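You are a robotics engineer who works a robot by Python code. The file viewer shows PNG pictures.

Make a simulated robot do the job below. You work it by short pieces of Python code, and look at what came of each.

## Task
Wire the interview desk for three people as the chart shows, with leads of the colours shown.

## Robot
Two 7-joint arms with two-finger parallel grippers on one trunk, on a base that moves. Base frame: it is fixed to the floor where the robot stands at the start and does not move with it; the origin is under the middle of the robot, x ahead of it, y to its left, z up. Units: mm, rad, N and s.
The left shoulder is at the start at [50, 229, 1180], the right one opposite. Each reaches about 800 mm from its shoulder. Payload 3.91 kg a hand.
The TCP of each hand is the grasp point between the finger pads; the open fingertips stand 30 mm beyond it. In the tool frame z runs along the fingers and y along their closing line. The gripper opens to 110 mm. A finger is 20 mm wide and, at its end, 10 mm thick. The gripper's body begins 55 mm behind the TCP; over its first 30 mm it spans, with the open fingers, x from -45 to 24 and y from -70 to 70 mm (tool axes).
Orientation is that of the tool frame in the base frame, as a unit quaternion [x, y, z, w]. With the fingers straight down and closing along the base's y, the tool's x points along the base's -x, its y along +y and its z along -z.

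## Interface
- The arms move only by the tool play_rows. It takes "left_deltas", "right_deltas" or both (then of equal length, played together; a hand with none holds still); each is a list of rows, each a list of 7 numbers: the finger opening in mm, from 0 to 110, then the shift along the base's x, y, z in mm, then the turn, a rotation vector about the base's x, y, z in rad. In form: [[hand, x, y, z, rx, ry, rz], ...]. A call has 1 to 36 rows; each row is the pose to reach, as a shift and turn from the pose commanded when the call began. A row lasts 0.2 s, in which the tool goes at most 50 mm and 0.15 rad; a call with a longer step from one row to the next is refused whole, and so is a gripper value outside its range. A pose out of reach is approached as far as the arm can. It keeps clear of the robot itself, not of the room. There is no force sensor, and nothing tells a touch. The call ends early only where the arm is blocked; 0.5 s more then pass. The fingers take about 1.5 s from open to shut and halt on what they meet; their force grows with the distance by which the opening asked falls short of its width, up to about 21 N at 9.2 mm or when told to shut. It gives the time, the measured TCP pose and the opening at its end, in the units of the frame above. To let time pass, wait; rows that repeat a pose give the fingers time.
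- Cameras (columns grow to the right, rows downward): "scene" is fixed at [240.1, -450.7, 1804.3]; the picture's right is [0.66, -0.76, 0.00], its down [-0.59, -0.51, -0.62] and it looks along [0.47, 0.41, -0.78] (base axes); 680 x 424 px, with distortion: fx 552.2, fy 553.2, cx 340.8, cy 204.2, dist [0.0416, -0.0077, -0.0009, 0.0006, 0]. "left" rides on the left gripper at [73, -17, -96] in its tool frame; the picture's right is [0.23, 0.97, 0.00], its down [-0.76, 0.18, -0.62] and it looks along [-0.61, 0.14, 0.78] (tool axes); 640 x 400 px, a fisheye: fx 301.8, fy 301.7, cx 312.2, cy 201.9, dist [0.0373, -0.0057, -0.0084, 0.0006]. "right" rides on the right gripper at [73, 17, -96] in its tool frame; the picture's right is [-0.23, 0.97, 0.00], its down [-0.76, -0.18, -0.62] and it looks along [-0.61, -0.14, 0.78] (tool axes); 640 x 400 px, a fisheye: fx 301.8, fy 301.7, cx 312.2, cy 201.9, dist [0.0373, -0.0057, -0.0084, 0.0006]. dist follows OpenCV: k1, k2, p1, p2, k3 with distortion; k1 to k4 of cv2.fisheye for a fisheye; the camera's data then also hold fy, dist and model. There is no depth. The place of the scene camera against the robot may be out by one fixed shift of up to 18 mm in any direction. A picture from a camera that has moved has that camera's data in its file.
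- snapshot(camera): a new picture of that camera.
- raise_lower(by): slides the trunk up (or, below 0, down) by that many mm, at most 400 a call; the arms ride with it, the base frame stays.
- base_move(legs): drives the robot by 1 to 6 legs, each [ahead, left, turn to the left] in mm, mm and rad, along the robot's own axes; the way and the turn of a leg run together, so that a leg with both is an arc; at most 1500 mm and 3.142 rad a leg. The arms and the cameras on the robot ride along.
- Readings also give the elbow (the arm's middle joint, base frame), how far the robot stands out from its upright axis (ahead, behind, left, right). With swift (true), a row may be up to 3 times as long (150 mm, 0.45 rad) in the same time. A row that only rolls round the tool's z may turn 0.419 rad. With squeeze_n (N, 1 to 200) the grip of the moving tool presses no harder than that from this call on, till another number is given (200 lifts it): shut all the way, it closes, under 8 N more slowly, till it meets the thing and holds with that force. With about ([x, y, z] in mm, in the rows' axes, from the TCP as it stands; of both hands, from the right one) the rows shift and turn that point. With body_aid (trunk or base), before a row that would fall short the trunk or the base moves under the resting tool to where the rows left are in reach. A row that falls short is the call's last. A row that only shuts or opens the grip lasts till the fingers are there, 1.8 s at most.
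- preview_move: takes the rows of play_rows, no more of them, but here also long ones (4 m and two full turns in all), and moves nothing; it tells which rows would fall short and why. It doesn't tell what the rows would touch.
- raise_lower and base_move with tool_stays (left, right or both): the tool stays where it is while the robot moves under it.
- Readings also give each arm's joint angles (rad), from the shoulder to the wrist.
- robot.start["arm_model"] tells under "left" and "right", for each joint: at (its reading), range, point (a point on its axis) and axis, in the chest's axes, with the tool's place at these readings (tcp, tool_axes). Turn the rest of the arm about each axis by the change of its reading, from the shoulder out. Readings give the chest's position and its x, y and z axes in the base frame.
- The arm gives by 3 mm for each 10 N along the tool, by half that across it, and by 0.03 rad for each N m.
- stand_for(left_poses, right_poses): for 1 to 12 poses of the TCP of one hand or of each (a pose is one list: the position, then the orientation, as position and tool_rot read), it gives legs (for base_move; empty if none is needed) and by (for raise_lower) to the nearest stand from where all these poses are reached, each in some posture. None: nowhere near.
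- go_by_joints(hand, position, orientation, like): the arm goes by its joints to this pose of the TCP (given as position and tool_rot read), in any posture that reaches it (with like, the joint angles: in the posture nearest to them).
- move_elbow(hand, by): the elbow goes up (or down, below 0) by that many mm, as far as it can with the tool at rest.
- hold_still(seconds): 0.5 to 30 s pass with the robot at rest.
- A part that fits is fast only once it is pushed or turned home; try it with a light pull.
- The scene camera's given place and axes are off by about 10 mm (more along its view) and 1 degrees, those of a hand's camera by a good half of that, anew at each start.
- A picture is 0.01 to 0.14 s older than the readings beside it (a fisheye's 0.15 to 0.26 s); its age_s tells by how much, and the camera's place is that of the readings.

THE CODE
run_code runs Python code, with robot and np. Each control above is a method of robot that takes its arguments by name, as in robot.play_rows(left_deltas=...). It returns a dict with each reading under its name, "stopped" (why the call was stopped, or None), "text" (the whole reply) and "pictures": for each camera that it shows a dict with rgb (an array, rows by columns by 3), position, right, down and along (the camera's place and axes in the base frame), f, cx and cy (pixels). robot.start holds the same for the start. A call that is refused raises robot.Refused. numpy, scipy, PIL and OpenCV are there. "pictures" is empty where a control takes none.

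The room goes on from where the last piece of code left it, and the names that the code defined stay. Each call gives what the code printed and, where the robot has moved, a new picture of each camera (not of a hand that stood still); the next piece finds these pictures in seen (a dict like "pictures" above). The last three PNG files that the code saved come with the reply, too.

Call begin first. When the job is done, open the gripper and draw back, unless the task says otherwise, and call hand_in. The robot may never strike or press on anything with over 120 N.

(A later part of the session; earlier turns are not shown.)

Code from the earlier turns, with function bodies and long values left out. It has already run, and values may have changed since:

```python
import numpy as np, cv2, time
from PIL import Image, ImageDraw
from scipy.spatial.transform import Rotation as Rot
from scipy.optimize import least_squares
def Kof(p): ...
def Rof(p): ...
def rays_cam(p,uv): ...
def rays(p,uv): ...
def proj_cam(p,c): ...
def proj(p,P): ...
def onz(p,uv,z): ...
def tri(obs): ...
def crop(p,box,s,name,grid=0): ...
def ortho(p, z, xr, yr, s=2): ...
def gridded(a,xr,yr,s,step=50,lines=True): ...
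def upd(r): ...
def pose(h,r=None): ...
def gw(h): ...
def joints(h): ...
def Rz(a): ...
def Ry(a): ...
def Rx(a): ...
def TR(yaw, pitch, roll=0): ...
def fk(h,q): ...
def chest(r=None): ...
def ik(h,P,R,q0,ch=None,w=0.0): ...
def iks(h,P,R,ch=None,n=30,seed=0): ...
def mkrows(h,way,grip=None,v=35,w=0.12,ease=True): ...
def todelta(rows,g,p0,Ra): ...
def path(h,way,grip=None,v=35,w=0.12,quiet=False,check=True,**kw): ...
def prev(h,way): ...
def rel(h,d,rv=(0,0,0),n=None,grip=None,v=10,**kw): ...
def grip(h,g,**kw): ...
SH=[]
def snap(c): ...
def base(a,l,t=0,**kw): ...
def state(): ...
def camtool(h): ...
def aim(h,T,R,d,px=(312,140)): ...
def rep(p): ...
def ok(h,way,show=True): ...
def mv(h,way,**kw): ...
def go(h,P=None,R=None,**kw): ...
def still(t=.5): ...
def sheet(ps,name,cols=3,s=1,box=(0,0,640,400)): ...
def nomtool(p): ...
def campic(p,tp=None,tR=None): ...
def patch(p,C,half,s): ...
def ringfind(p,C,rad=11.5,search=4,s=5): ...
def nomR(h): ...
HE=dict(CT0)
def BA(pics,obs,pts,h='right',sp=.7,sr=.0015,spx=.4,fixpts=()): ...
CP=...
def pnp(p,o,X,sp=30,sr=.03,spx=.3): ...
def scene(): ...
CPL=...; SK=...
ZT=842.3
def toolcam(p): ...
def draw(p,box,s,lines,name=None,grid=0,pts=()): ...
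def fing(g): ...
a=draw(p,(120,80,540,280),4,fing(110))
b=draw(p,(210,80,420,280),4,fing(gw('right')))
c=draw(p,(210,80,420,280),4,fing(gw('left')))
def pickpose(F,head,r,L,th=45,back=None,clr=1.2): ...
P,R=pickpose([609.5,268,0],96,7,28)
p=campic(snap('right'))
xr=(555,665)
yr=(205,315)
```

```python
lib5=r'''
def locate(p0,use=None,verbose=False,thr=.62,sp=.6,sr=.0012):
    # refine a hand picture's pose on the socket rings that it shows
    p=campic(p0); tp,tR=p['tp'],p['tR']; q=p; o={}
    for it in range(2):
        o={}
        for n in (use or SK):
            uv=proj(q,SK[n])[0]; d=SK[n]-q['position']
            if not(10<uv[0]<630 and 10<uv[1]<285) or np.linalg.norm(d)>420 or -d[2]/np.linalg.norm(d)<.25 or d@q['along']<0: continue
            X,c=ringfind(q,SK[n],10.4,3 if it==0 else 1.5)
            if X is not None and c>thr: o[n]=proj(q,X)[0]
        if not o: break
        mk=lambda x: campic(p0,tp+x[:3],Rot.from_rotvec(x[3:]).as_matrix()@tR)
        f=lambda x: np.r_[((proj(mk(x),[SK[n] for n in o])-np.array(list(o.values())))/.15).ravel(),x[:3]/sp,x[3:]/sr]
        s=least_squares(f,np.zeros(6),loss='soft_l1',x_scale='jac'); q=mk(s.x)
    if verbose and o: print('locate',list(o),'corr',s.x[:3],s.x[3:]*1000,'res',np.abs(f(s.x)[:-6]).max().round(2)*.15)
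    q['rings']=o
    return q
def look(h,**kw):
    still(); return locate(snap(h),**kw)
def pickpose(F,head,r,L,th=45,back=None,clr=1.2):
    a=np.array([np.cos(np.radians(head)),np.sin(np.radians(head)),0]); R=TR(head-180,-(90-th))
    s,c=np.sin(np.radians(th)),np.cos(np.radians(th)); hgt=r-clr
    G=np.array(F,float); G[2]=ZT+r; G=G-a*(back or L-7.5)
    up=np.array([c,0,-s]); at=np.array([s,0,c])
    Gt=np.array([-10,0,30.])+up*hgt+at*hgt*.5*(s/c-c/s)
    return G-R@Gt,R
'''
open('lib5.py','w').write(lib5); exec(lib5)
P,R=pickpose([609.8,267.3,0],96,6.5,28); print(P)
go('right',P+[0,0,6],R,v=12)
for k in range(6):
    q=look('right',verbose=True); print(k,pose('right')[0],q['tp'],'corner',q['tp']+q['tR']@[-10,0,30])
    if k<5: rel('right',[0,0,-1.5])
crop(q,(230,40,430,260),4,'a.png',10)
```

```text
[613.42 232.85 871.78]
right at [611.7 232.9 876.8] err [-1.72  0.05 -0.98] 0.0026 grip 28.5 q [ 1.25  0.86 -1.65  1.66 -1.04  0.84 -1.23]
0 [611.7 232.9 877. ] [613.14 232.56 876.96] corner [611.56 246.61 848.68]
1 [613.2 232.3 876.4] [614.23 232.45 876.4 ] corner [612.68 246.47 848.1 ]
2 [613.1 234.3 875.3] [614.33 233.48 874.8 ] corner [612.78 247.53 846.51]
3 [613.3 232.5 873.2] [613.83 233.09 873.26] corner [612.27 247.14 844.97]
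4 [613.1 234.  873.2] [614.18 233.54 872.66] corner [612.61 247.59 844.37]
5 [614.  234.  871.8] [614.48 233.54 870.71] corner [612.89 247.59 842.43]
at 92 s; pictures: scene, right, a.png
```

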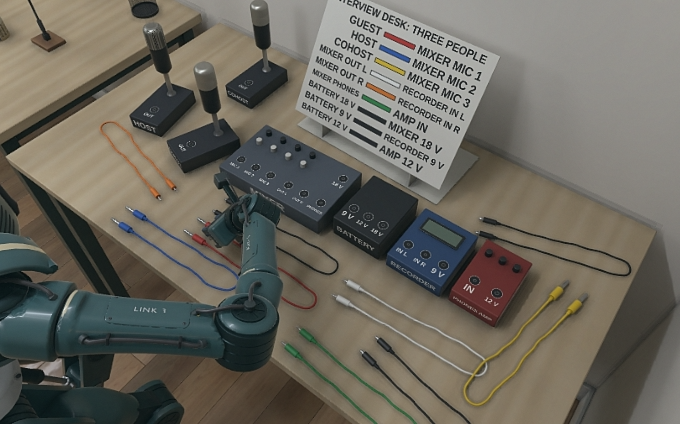

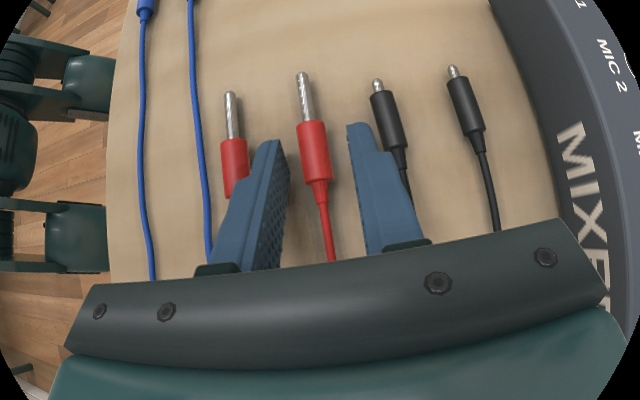

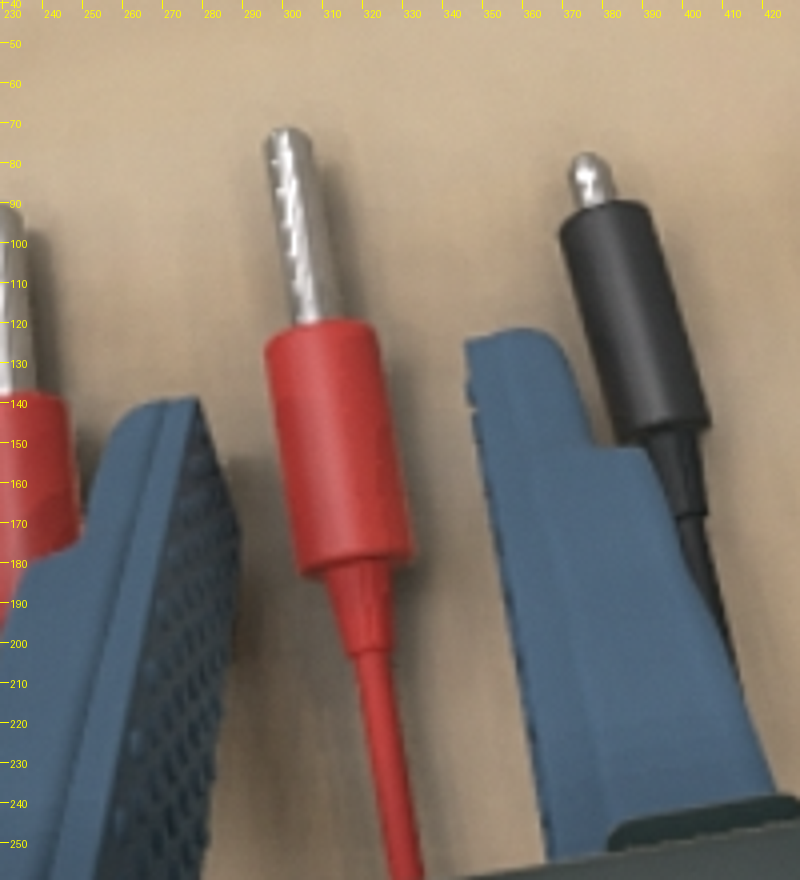

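```python
lib6=r'''
from scipy.ndimage import map_coordinates, gaussian_filter
PL={'jack':dict(r=6.5,L=28,rp=3.0,Lp=29),'dc':dict(r=5.0,L=28,rp=2.5,Lp=8),'rca':dict(r=5.5,L=28,rp=1.6,Lp=11)}
def unit(v): v=np.array(v,float); return v/np.linalg.norm(v)
def outline(p,F,a,D,parts='bfrpt'):
    # silhouette points and a second point further out, for the normal
    o=p['position']; v=(o-F)-a*((o-F)@a); d=np.linalg.norm(v); v=v/d; n=np.cross(a,v); pts=[];out=[];tag=[]
    def side(r,ts,tg):
        s=r/d;c=np.sqrt(1-s*s)
        for sg in(1,-1):
            m=sg*n*c+v*s
            for t in ts: pts.append(F+a*t+m*r); out.append(F+a*t+m*(r+.5)); tag.append(tg)
    if 'b' in parts: side(D['r'],np.linspace(-D['L']+2.5,-2,10),'b')
    if 'p' in parts:
        t0=max(1.5,D['r']*max(0,-((o-F)@a))/d+1)
        if D['Lp']-D['rp']>t0: side(D['rp'],np.linspace(t0,D['Lp']-D['rp'],max(2,int(D['Lp']/3))),'p')
    if 'f' in parts:
        for ph in np.radians([-62,-50,-38,-20,0,20,38,50,62]):
            m=v*np.cos(ph)+n*np.sin(ph); pts.append(F+m*D['r']); out.append(F+m*D['r']+a*.5); tag.append('f')
    if 'r' in parts:
        for ph in np.radians([-62,-52,-42,42,52,62]):
            m=v*np.cos(ph)+n*np.sin(ph); c=F-a*D['L']; pts.append(c+m*D['r']); out.append(c+m*D['r']-a*.5); tag.append('r')
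    if 't' in parts:
        c=F+a*(D['Lp']-D['rp']); w=unit(o-c); e1=unit(a-w*(a@w)); e2=np.cross(w,e1)
        for ph in np.radians([-60,-30,0,30,60]):
            m=e1*np.cos(ph)+e2*np.sin(ph); pts.append(c+m*D['rp']); out.append(c+m*(D['rp']+.5)); tag.append('t')
    return np.array(pts),np.array(out),np.array(tag)
def edges(p,F,a,D,parts,sr):
    P_,O_,tag=outline(p,F,a,D,parts); u=proj(p,P_); nn=proj(p,O_)-u; nn/=np.linalg.norm(nn,axis=1)[:,None]
    if 'flt' not in p: p['flt']=gaussian_filter(np.sqrt(p['rgb'].astype(float)),(.6,.6,0))
    ts=np.arange(-sr-.5,sr+.51,.25); prof=0; tt=np.c_[-nn[:,1],nn[:,0]]
    for k in(-.7,0,.7):
        xy=u[:,None,:]+nn[:,None,:]*ts[None,:,None]+tt[:,None,:]*k
        prof=prof+np.stack([map_coordinates(p['flt'][...,c],[xy[...,1],xy[...,0]],order=1,mode='nearest') for c in range(3)],-1)/3
    dg=prof[:,4:]-prof[:,:-4]; lum=dg.mean(2,keepdims=True); g=np.sqrt(3*lum[...,0]**2+6*((dg-lum)**2).sum(2)); tc=ts[2:-2]
    gw_=g*np.exp(-.5*(tc/(sr*1.0))**2); k=gw_.argmax(1); off=[]
    for i in range(len(u)):
        lo,hi=max(0,k[i]-3),k[i]+4; w=g[i,lo:hi]**3; off.append((w*tc[lo:hi]).sum()/(w.sum()+1e-9))
    st_=g[np.arange(len(u)),k]
    return u+nn*np.array(off)[:,None],nn,np.clip(st_/1.5,0,1)*np.where((tag=='p')|(tag=='t'),.6,1)
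def fitplug(ps,mk,x0,sig,parts='bfrpt',srs=(5,3,2,1.5)):
    # mk(x)->(F,a,D); ps: list of pictures
    x0=np.array(x0,float); x=x0.copy(); sig=np.array(sig,float)
    if isinstance(parts,str): parts=[parts]*len(ps)
    for sr in srs:
        E=[edges(p,*mk(x),pt,sr) for p,pt in zip(ps,parts)]
        def f(x):
            e=[]
            for p,pt,(u,nn,w) in zip(ps,parts,E):
                U=proj(p,outline(p,*mk(x),pt)[0])
                e.append(((U-u)*nn).sum(1)*w/.35 if len(U)==len(u) else np.full(len(u),3.))
            return np.r_[np.concatenate(e),(x-x0)/sig]
        s=least_squares(f,x,loss='cauchy',x_scale=sig,diff_step=None); x=s.x
    return x,np.median(np.abs(f(x)[:-len(x)]))*.35
def hd(head): return np.array([np.cos(np.radians(head)),np.sin(np.radians(head)),0])
def showplug(p,F,a,D,name=None,s=5,half=(70,80),rings=()):
    c=proj(p,F)[0]; box=(int(c[0]-half[0]),int(c[1]-half[1]),int(c[0]+half[0]),int(c[1]+half[1]))
    L=[([C+10.4*hd(t) for t in range(0,361,20)],'cyan') for C in rings]
    im=draw(p,box,s,L,None,10,[(X,'lime') for X in outline(p,F,a,D)[0]]+[(C,'cyan') for C in rings])
    if name: im.save(name)
    return im
def hcat(ims,name):
    ims=[np.array(i) for i in ims]; H=max(i.shape[0] for i in ims)
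    Image.fromarray(np.hstack([np.pad(i,((0,H-i.shape[0]),(0,4),(0,0))) for i in ims])).save(name)
def draw(p,box,s,lines,name=None,grid=0,pts=()):
    im=crop(p,box,s,None,grid); d=ImageDraw.Draw(im)
    for L,col in lines:
        L=np.array(L,float); L=np.vstack([np.linspace(L[i],L[i+1],8) for i in range(len(L)-1)])
        uv=(proj(p,L)-box[:2]+.5)*s; d.line([tuple(x) for x in uv],fill=col,width=1)
    for X,col in pts:
        u,v=(proj(p,X)[0]-box[:2]+.5)*s; d.ellipse([u-1,v-1,u+1,v+1],fill=col)
    if name: im.save(name)
    return im
def toolcam(p): return campic(p,np.zeros(3),np.eye(3))
'''
open('lib6.py','w').write(lib6); exec(lib6)
ps=[campic(x) for x in SH[-7:]]
mk=lambda x:(np.array([x[0],x[1],x[2]]),hd(x[3]),dict(r=x[4],L=x[5],rp=x[6],Lp=x[7]))
x,e=fitplug(ps+[CP[3],CP[8],CPL[4],CPL[5]],mk,[610,267.3,849,96,6.5,28,3,29],[3,3,3,3,1,2,1,2]); print(x,e)
Dj=mk(x)[2]
for p in ps:
    y,e=fitplug([p],lambda y:(y[:3],hd(y[3]),Dj),x[:4],[3,3,3,3]); print(y,e,'tcp-plug',p['tp']-y[:3])
mkd=lambda x:(np.array([x[0],x[1],x[2]]),hd(x[3]),dict(r=x[4],L=x[5],rp=x[6],Lp=x[7]))
xd,e=fitplug(ps+[CPL[4],CPL[5],CP[4]],mkd,[682.5,286,848,98,5,28,2.5,8],[3,3,3,3,1,2,1,2]); print(xd,e)
hcat([showplug(ps[-1],*mk(x)),showplug(ps[-1],*mkd(xd))],'a.png')
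```

```text
[531.62 266.3  850.62  82.76   7.5   28.28 -77.09  27.  ] 0.02963658881778903
[529.95 267.34 853.11  78.28] 0.04071029829410919 tcp-plug [ 83.43 -34.13  63.7 ]
[528.96 265.17 852.83  80.09] 0.03605943669425342 tcp-plug [ 84.18 -32.61  24.13]
[526.89 265.12 849.75  79.93] 0.03520043809794551 tcp-plug [ 87.33 -32.67  26.65]
[529.41 266.29 852.95  80.24] 0.03091491546106893 tcp-plug [ 84.92 -32.82  21.85]
[527.09 266.62 850.84  79.06] 0.03650316993350587 tcp-plug [ 86.74 -33.53  22.42]
[528.59 266.11 852.01  79.16] 0.04232483643816047 tcp-plug [ 85.59 -32.57  20.65]
[530.11 266.02 853.81  81.66] 0.03736321589026132 tcp-plug [ 84.37 -32.48  16.9 ]
[702.98 286.03 845.29  97.65  27.88  28.25 -18.93  11.26] 0.061974516459034436
at 92 s; pictures: a.png
```

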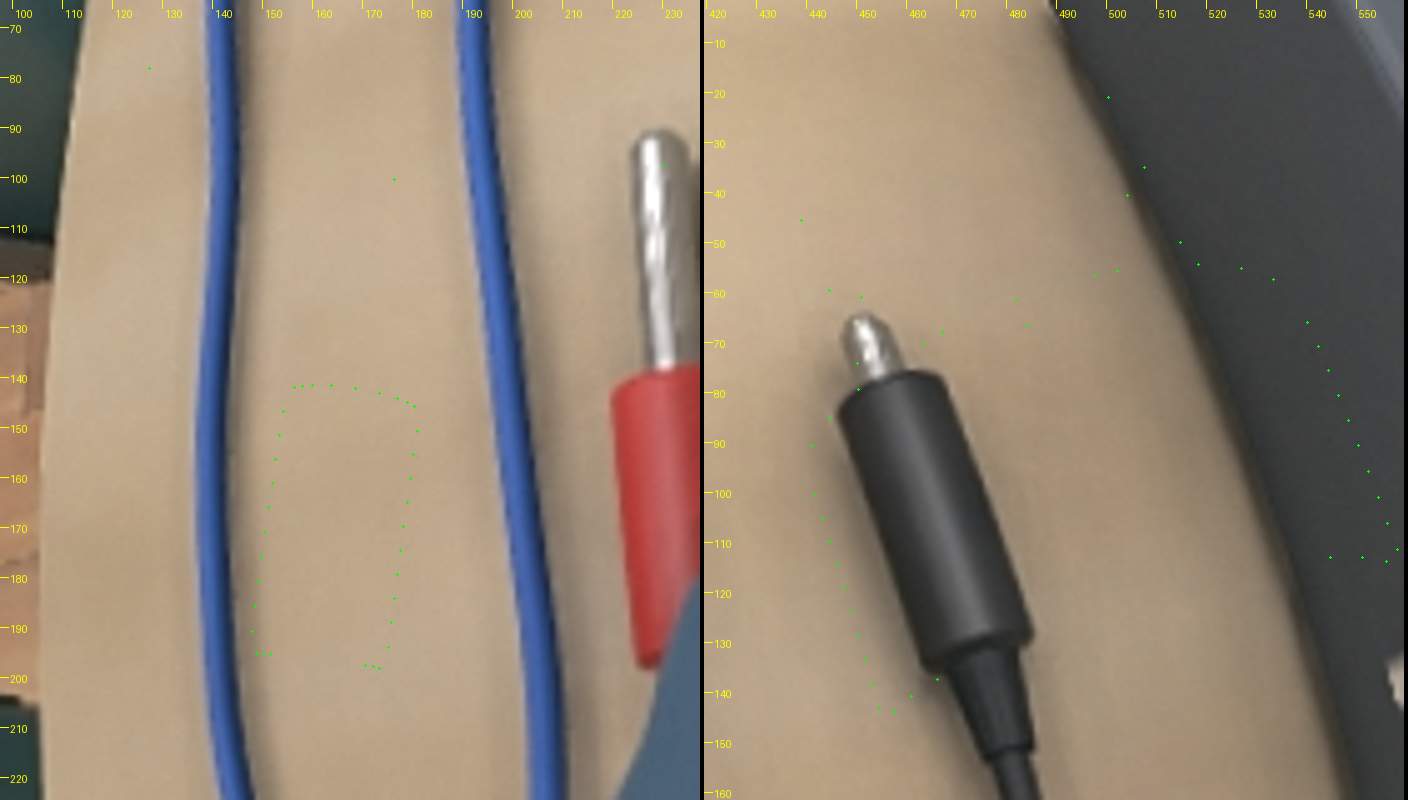

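```python
lib6=lib6.replace("if D['Lp']-D['rp']>t0: side(D['rp'],np.linspace(t0,D['Lp']-D['rp'],max(2,int(D['Lp']/3))),'p')","side(D['rp'],np.linspace(min(t0,D['Lp']-D['rp']),D['Lp']-D['rp'],8 if D['Lp']>20 else 3),'p')")
lib6+=r'''
def fitplug(ps,mk,x0,sig,parts='bfrpt',srs=(5,4,3,2,1.5,1.5),start=None):
    x0=np.array(x0,float); x=x0.copy() if start is None else np.array(start,float); sig=np.array(sig,float)
    if isinstance(parts,str): parts=[parts]*len(ps)
    for sr in srs:
        E=[edges(p,*mk(x),pt,sr) for p,pt in zip(ps,parts)]; W=np.concatenate([e[2] for e in E])
        f=lambda x: np.concatenate([((proj(p,outline(p,*mk(x),pt)[0])-u)*nn).sum(1) for p,pt,(u,nn,w) in zip(ps,parts,E)])
        for k in range(3):
            e=f(x); J=np.array([(f(x+np.eye(len(x))[i]*.01)-e)/.01 for i in range(len(x))]).T
            w=W**2/(1+(e/(.35*sr))**2)/.5**2
            x=x+np.linalg.solve(J.T@(J*w[:,None])+np.diag(1/sig**2),-J.T@(w*e)-(x-x0)/sig**2)
    return x,round(float(np.median(np.abs(f(x)))),2)
'''
open('lib6.py','w').write(lib6); exec(lib6)
x,e=fitplug(ps+[CP[3],CP[8],CPL[4],CPL[5]],mk,[610,267.3,849,96,6.5,28,3,29],[3,3,3,3,1,2,1,2]); print(x,e)
Dj=mk(x)[2]
for p in ps:
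    y,e=fitplug([p],lambda y:(y[:3],hd(y[3]),Dj),x[:4],[3,3,3,3]); print(y,e,'tcp-plug',p['tp']-y[:3])
xd,e=fitplug(ps+[CPL[4],CPL[5],CP[4]],mkd,[682.5,286,848,98,5,28,2.5,8],[3,3,3,3,1,2,1,2]); print(xd,e)
hcat([showplug(ps[-1],*mk(x)),showplug(ps[-1],*mkd(xd))],'a.png')
```

```text
[608.85 266.76 848.2   95.52   6.63  28.25   0.04  28.77] 0.32
[609.04 266.84 848.01  95.52] 0.18 tcp-plug [  4.34 -33.63  68.8 ]
[608.58 266.42 848.49  95.38] 0.16 tcp-plug [  4.56 -33.86  28.47]
[609.46 266.58 848.03  95.58] 0.07 tcp-plug [  4.76 -34.13  28.37]
[608.89 266.88 847.91  95.66] 0.18 tcp-plug [  5.44 -33.41  26.89]
[608.52 266.35 848.21  95.51] 0.08 tcp-plug [  5.31 -33.26  25.05]
[608.7  267.03 848.78  95.62] 0.06 tcp-plug [  5.48 -33.5   23.88]
[609.36 267.22 848.34  95.65] 0.09 tcp-plug [  5.11 -33.68  22.37]
[683.59 285.96 846.04  98.39   5.78  28.96   0.67   8.78] 0.35
at 92 s; pictures: a.png
```

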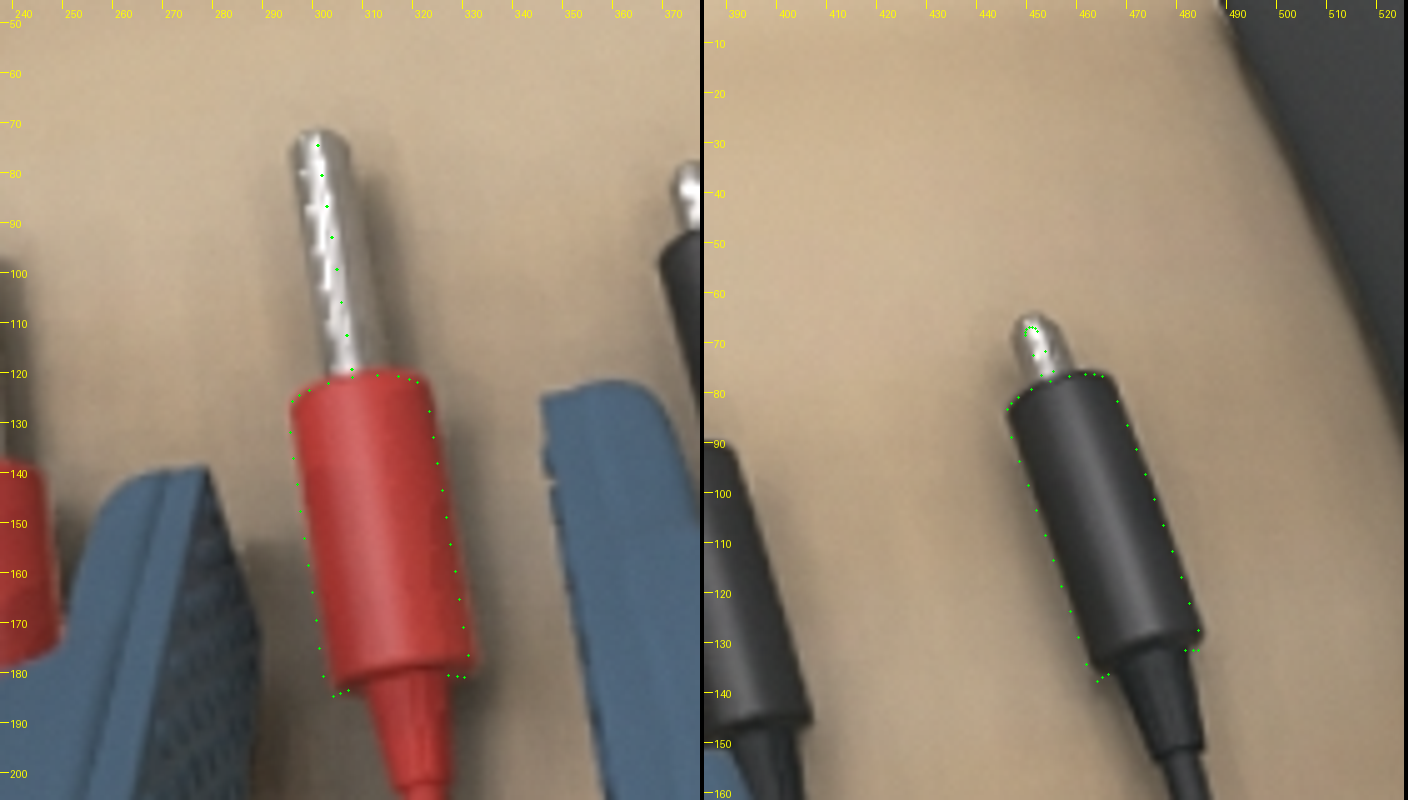

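```python
ZT=841.8
x,e=fitplug(ps+[CP[3],CP[8]],mk,[609,267,848.3,96,6.5,28,3.17,30],[3,3,3,3,1,2,.01,.01],'bfr'); print(x,e)
xd,e=fitplug(ps+[CP[4]],mkd,[683,286,847,98,5.5,28,2.75,9.5],[3,3,3,3,1,2,.01,.01],'bfr'); print(xd,e)
PL['jack']=dict(r=6.5,L=28,rp=3.17,Lp=30); PL['dc']=dict(r=5.5,L=28,rp=2.75,Lp=9.5)
p=ps[-1]; y,e=fitplug([p],lambda y:(y[:3],hd(y[3]),PL['jack']),x[:4],[3,3,.3,3],'bfr'); 
Ft=p['tR'].T@(y[:3]-p['tp']); at=p['tR'].T@hd(y[3]); print(Ft,at, 'G',Ft-at*20)
rel('right',p['tR'][:,1]*(Ft-at*20)[1])
print(grip('right',0)); still()
def mkh(D):
    def m(x):
        th,ya=np.radians(x[3]),np.radians(x[4]); a=np.array([np.sin(th)*np.cos(ya),np.sin(ya),np.cos(th)*np.cos(ya)])
        return np.array(x[:3])+a*20,a,D
    return m
G0=Ft-at*20; h0=np.r_[G0[0],0,G0[2],np.degrees(np.arctan2(at[0],at[2])),0]
p1=toolcam(snap('right')); h1,e=fitplug([p1],mkh(PL['jack']),h0,[1,1,1,3,2],'bfr'); print(h0,h1,e)
rel('right',[0,0,40],v=8); still()
p2=toolcam(snap('right')); h2,e=fitplug([p2],mkh(PL['jack']),h0,[1,1,1,3,2],'bfr'); print(h2,e,gw('right'))
hcat([showplug(p1,*mkh(PL['jack'])(h1)),showplug(p2,*mkh(PL['jack'])(h2))],'a.png')
```

```text
[608.73 266.69 848.4   96.16   6.63  28.18   3.17  30.  ] 0.29
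[683.59 285.97 846.01  98.51   5.82  28.89   2.75   9.5 ] 0.49
[ 8.38 -1.48 39.67] [0.71 0.   0.71] G [-5.77 -1.55 25.52]
12.6
[-5.77  0.   25.52 45.    0.  ] [-5.65 -0.41 25.69 46.79  0.12] 0.35
[-5.7  -0.52 25.76 46.69 -0.06] 0.5 12.6
at 96 s; pictures: scene, right, a.png
```

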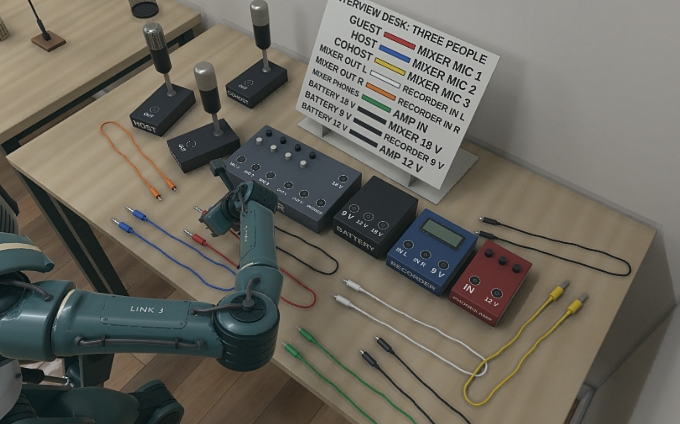

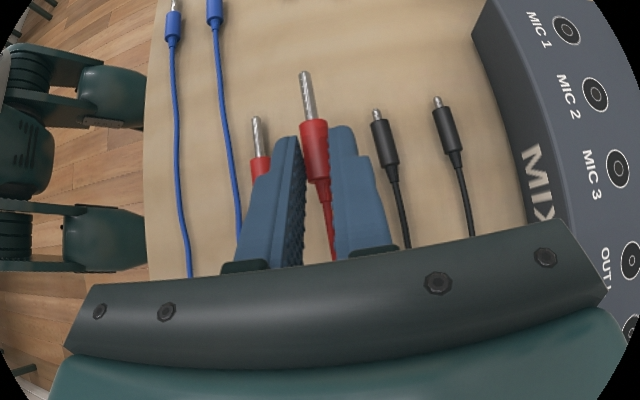

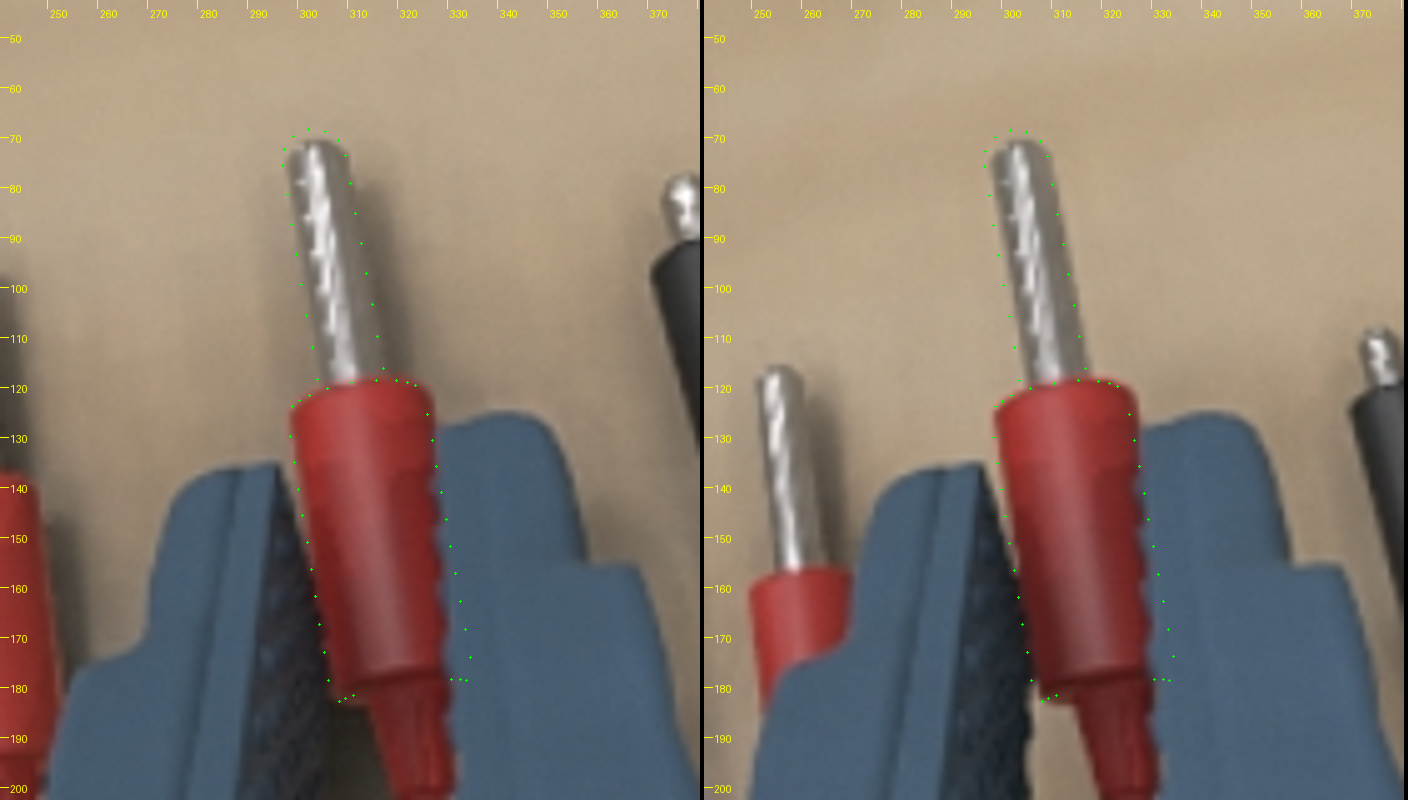

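```python
lib7=r'''
def occluded(p,X):
    # points hidden by the picture's own fingers
    if 'tp' not in p: return np.zeros(len(X),bool)
    o=p['tR'].T@(p['position']-p['tp']); Y=(X-p['tp'])@p['tR']; g=p['gw']/2; res=np.zeros(len(X),bool)
    for s in(1,-1):
        for lo,hi in(((-10.5,g-.9,-60),(10.5,g+10.5,30.3)),((-10.5,g,-60),(10.5,g+16,12))):
            oo=o*[1,s,1]; d=(Y*[1,s,1]-oo); d[np.abs(d)<1e-9]=1e-9
            t1=(np.array(lo)-oo)/d; t2=(np.array(hi)-oo)/d
            tn=np.minimum(t1,t2).max(1); tf=np.maximum(t1,t2).min(1)
            res|=(tn<tf)&(tn<.985)&(tf>0)
    return res
_edges=edges
def edges(p,F,a,D,parts,sr):
    u,nn,w=_edges(p,F,a,D,parts,sr); return u,nn,w*~occluded(p,outline(p,F,a,D,parts)[0])
def mkh(D):
    def m(x):
        th,ya=np.radians(x[3]),np.radians(x[4]); a=np.array([np.sin(th)*np.cos(ya),np.sin(ya),np.cos(th)*np.cos(ya)])
        return np.array(x[:3])+a*20,a,D
    return m
def inspose(S,hh,D,yaw,gap):
    # tool pose that puts the held plug upright with its tip gap mm above S
    F,a,_=mkh(D)(hh); R=TR(yaw,45); w=R@a; ax=np.cross(w,[0,0,-1.]); R=Rot.from_rotvec(ax/max(np.linalg.norm(ax),1e-9)*np.arcsin(min(1,np.linalg.norm(ax)))).as_matrix()@R
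    return np.array(S)+[0,0,gap]-R@(F+a*D['Lp']),R
'''
open('lib7.py','w').write(lib7); exec(lib6); exec(lib7)
D=PL['jack']
for p in(p1,p2):
    hh,e=fitplug([p],mkh(D),h0,[1,1,1,3,2],'bfr'); print(hh,e)
    F,a,_=mkh(D)(hh)
    y,e=fitplug([p],lambda y:(F+np.array([0,y[2],0]),a,dict(D,rp=y[0],Lp=y[1])),[3,29,0],[.5,1,.5],'pt',srs=(1.2,1,1)); print(y,e)
PL['jack'].update(rp=3.0,Lp=29)
HH=hh
P,R=inspose(SK['M1'],HH,D,5,25); print(P)
mv('right',[([625,245,1000],TR(-70,-20)),([680,290,1010],TR(-20,35)),(P,R)],v=25,w=.1)
q=look('right',verbose=True); Sp=scene()
h3,e=fitplug([toolcam(q)],mkh(D),HH,[1,1,1,3,2],'bfr'); print(h3,e)
F,a,_=mkh(D)(h3)
showplug(q,q['tp']+q['tR']@F,q['tR']@a,D,'a.png',half=(100,100),rings=[SK['M1'],SK['M2']])
crop(Sp,(130,80,400,330),5,'b.png')
```

```text
[-5.36  0.24 24.68 48.46  0.24] 0.52
[ 3.02 28.16 -0.16] 0.18
[-5.45  0.01 25.16 46.55  0.61] 0.35
[ 3.01 28.82 -0.33] 0.09
[743.7  319.96 977.67]
right at [743.2 321.6 978.1] err [-0.5   1.64  0.43] 0.0029 grip 12.6 q [ 1.82  0.27 -2.08  1.68 -2.29  1.02 -1.46]
locate ['M1', 'M2', 'M3', 'OL', 'OR', 'PH'] corr [ 0.3  -0.72 -0.19] [-0.02 -0.06 -0.74] res 0.1575
[-5.38 -0.02 25.6  43.32  0.31] 0.24
at 103 s; pictures: scene, right, a.png, b.png
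```

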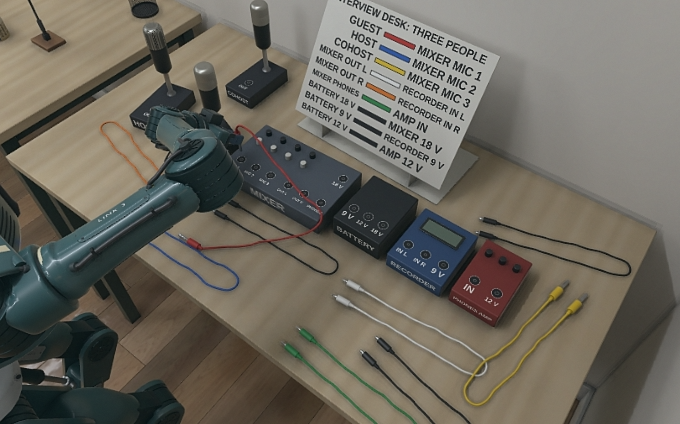

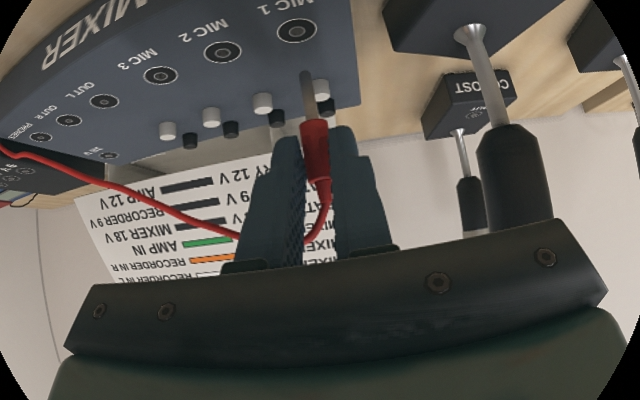

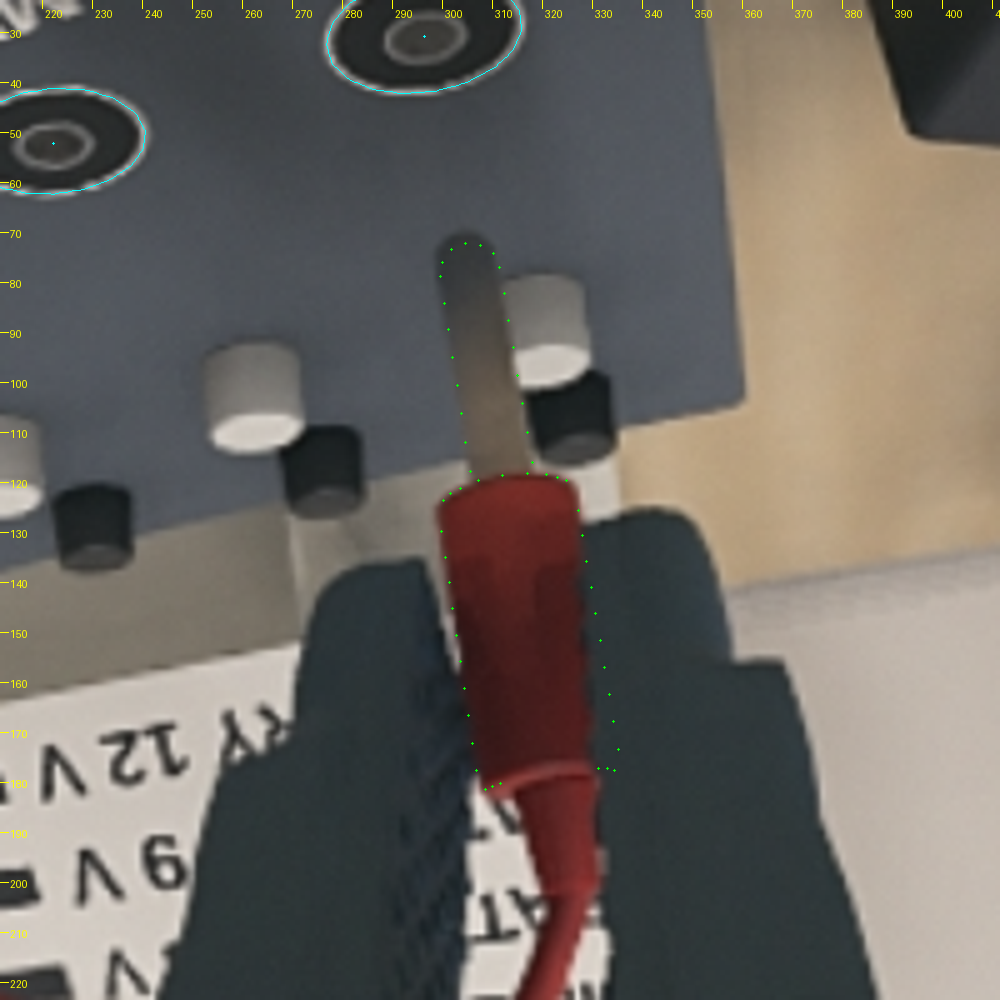

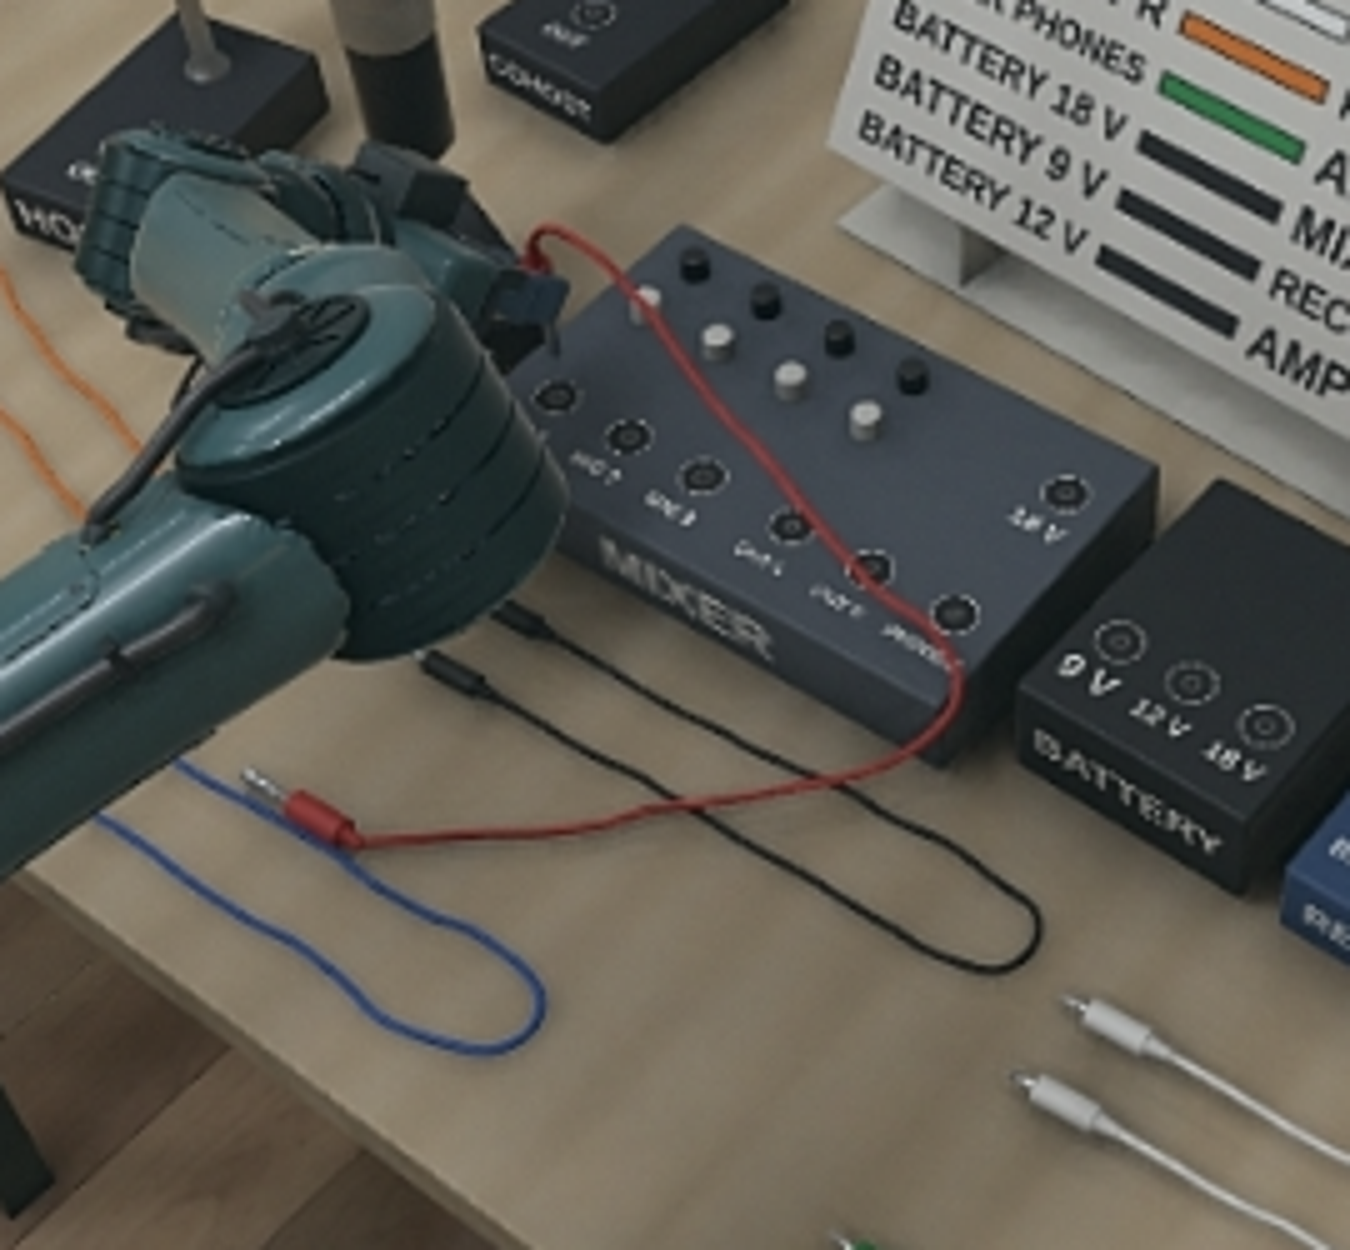

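```python
lib8=r'''
def tipw(q,hh,D):
    F,a,_=mkh(D)(hh); return q['tp']+q['tR']@(F+a*D['Lp']),q['tR']@a
def align(h,n,hh,D,gap,tol=.35,its=4,use=None,gain=1.):
    for i in range(its):
        q=look(h,use=use); T,w=tipw(q,hh,D); e=SK[n]+[0,0,gap]-T
        print('align',n,'err',e,'tilt',np.degrees(w[:2]),list(q['rings']))
        if np.linalg.norm(e[:2])<tol and abs(e[2])<1.2 or i==its-1: break
        rv=np.cross(w,[0,0,-1.]); rv=rv if np.linalg.norm(rv)>.008 else rv*0
        rel(h,e*gain,rv,v=6,about=[float(x) for x in T-q['tp']])
    return q
def showin(q,n,hh,D,name='a.png',s=6,half=(60,75)):
    F,a,_=mkh(D)(hh); return showplug(q,q['tp']+q['tR']@F,q['tR']@a,D,name,s=s,half=half,rings=[SK[n]])
'''
open('lib8.py','w').write(lib8); exec(lib8)
HH,e=fitplug([p1,p2,toolcam(q)],mkh(D),h0,[.3,1,.3,.3,1],'bfr'); print(HH,e)
q=align('right','M1',HH,D,10,its=2)
q=align('right','M1',HH,D,3)
Sp=scene(); T,w=tipw(q,HH,D)
hcat([showin(q,'M1',HH,D,None),showplug(Sp,T-w*29,w,D,s=14,half=(25,32),rings=[SK['M1']])],'a.png')
```

```text
[-5.5   0.03 25.52 45.05  0.22] 0.29
align M1 err [ -2.08  -0.42 -15.26] tilt [ 1.39 -0.35] ['M1', 'M2', 'M3', 'OL', 'OR', 'PH']
align M1 err [ 0.17 -0.25  0.38] tilt [ 0.42 -0.03] ['M1', 'M2', 'M3', 'OL', 'OR', 'PH']
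align M1 err [ 0.06 -0.12 -6.24] tilt [ 0.41 -0.04] ['M1', 'M2', 'M3', 'OL', 'OR', 'PH']
align M1 err [ 0.06  0.01 -0.68] tilt [ 0.46 -0.05] ['M1', 'M2', 'M3', 'OL', 'OR']
at 107 s; pictures: scene, right, a.png
```

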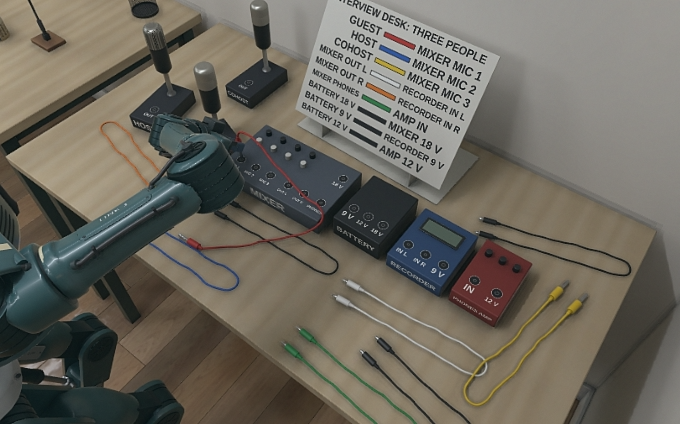

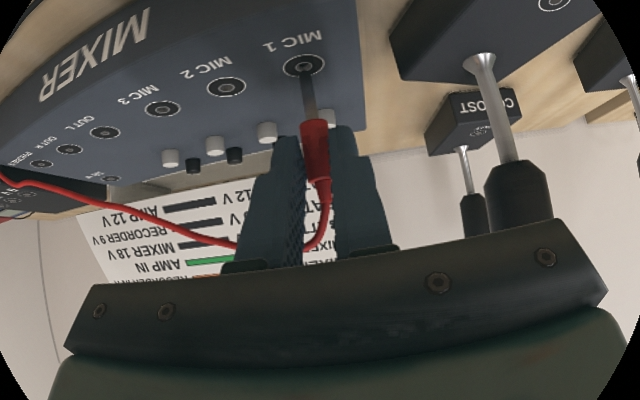

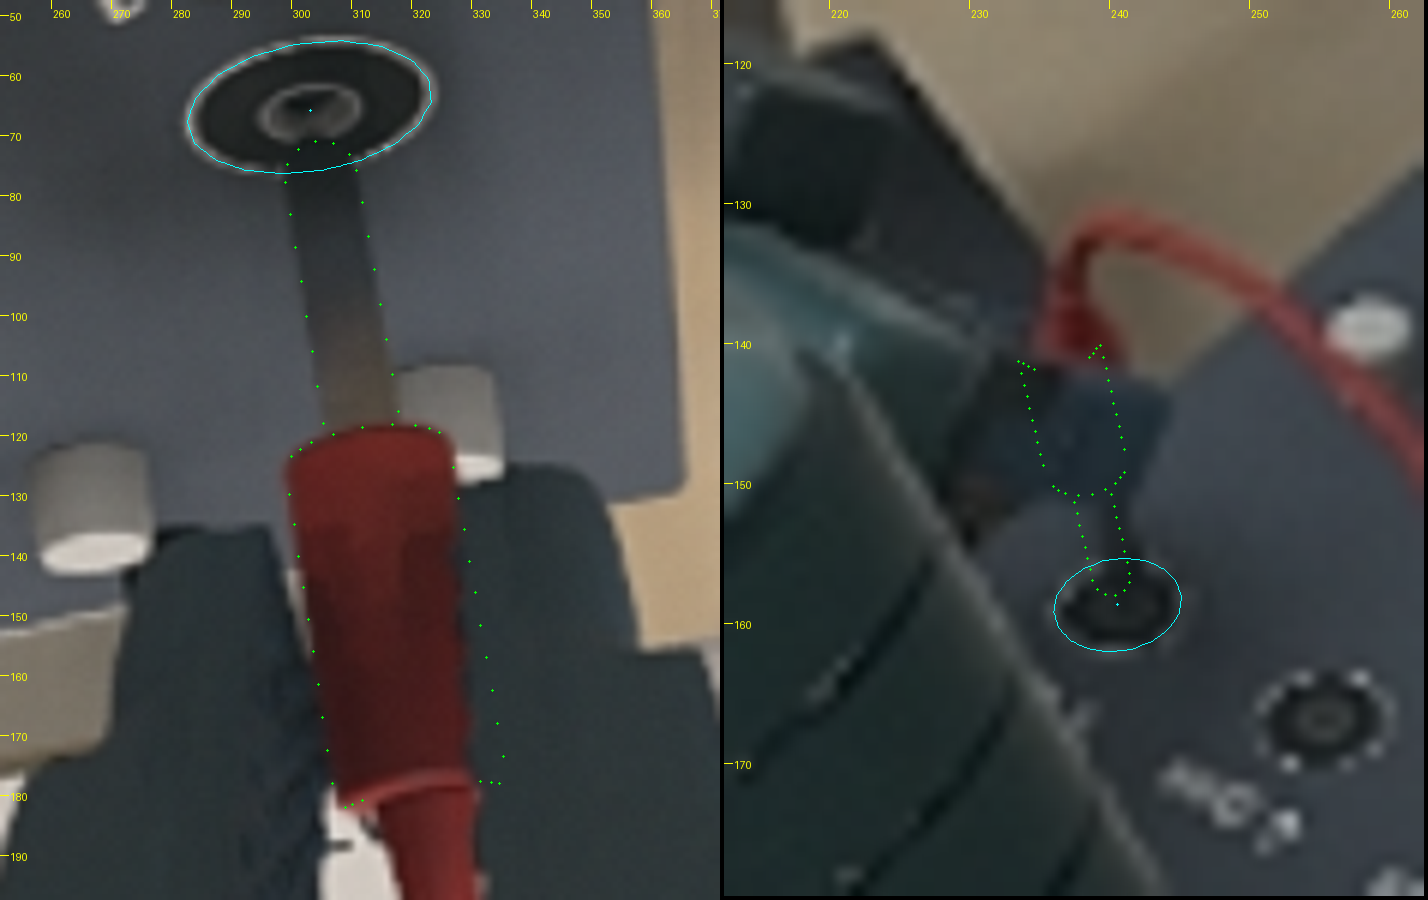

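```python
def fingw(q):
    g=q['gw']/2+.3; L=[]
    for s in(1,-1):
        for y in(g,g+10): L.append(([q['tp']+q['tR']@np.array(v) for v in [(10,s*y,10),(10,s*y,30),(-10,s*y,30),(-10,s*y,10)]],'yellow'))
    return L
rings=lambda ns:[([SK[n]+10.4*hd(t) for t in range(0,361,20)],'cyan') for n in ns]
Ss=[scene() for i in range(3)]; Sa=dict(Ss[0]); Sa['rgb']=np.mean([s['rgb'] for s in Ss],0).astype(np.uint8)
Sa['rgb']=np.clip(Sa['rgb'].astype(float)*2,0,255).astype(np.uint8)
box=(220,125,280,180)
hcat([crop(Sa,box,15,None),draw(Sa,box,15,fingw(q)+rings(['M1','M2','M3']),None,10,[(X,'lime') for X in outline(Sa,T-w*29,w,D)[0]])],'a.png')
print(pose('right')[0],q['tp'])
```

```text
[742.6 321.2 957.4] [743.22 319.9  956.97]
at 107 s; pictures: a.png
```

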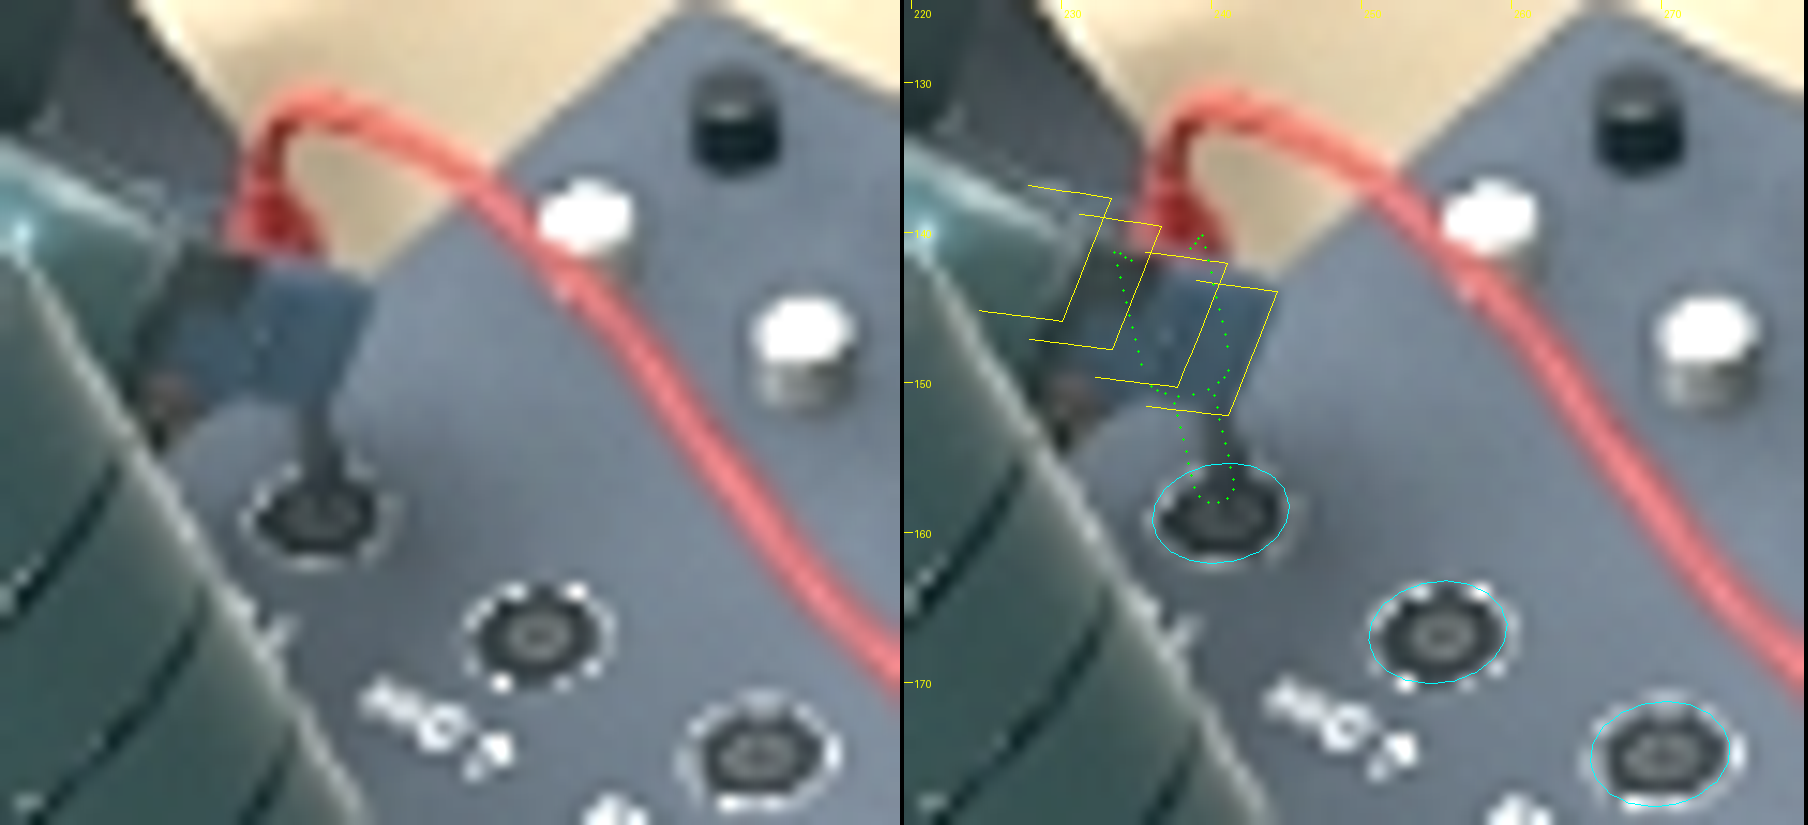

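```python
ph=locate(ps[0],verbose=True); pl=locate(p2 if False else SH[p2['id']],verbose=True)
for nm,x0,pics in [('redA',[609,267,848.3,96,6.5,28,3,29],[ph,CP[3],CP[8],CP[7],CPL[4],CPL[5],CPL[2]]),('blk far',[683,286,847,98,5.5,28,2.75,9.5],[ph,pl,CP[4],CP[2],CPL[4],CPL[5],CPL[2],CPL[3],CPL[6]]),('blk near',[644,280,847,98,5.5,28,2.75,9.5],[pl,CP[4],CP[3],CP[2],CP[8],CPL[4],CPL[5],CPL[2],CPL[3],CPL[6]])]:
    x,e=fitplug(pics,mk,x0,[3,3,3,3,1,2,.01,.01],'bfr'); print(nm,x,e)
# mixer's lower front edge and corners give the table height
crop(CP[2],(230,50,520,130),6,'a.png',10); crop(ph,(440,0,640,240),5,'b.png',10)
```

```text
locate ['M1', 'M2', 'M3'] corr [0.01 0.37 0.2 ] [ 0.6  -0.07 -0.16] res 0.087
redA [608.17 267.45 846.77  96.09   6.6   30.44   3.    29.  ] 0.19
blk far [683.41 286.05 846.13  98.69   5.65  28.68   2.75   9.5 ] 0.18
blk near [643.61 280.1  846.1   98.75   5.65  29.09   2.75   9.5 ] 0.2
at 107 s; pictures: a.png, b.png
```

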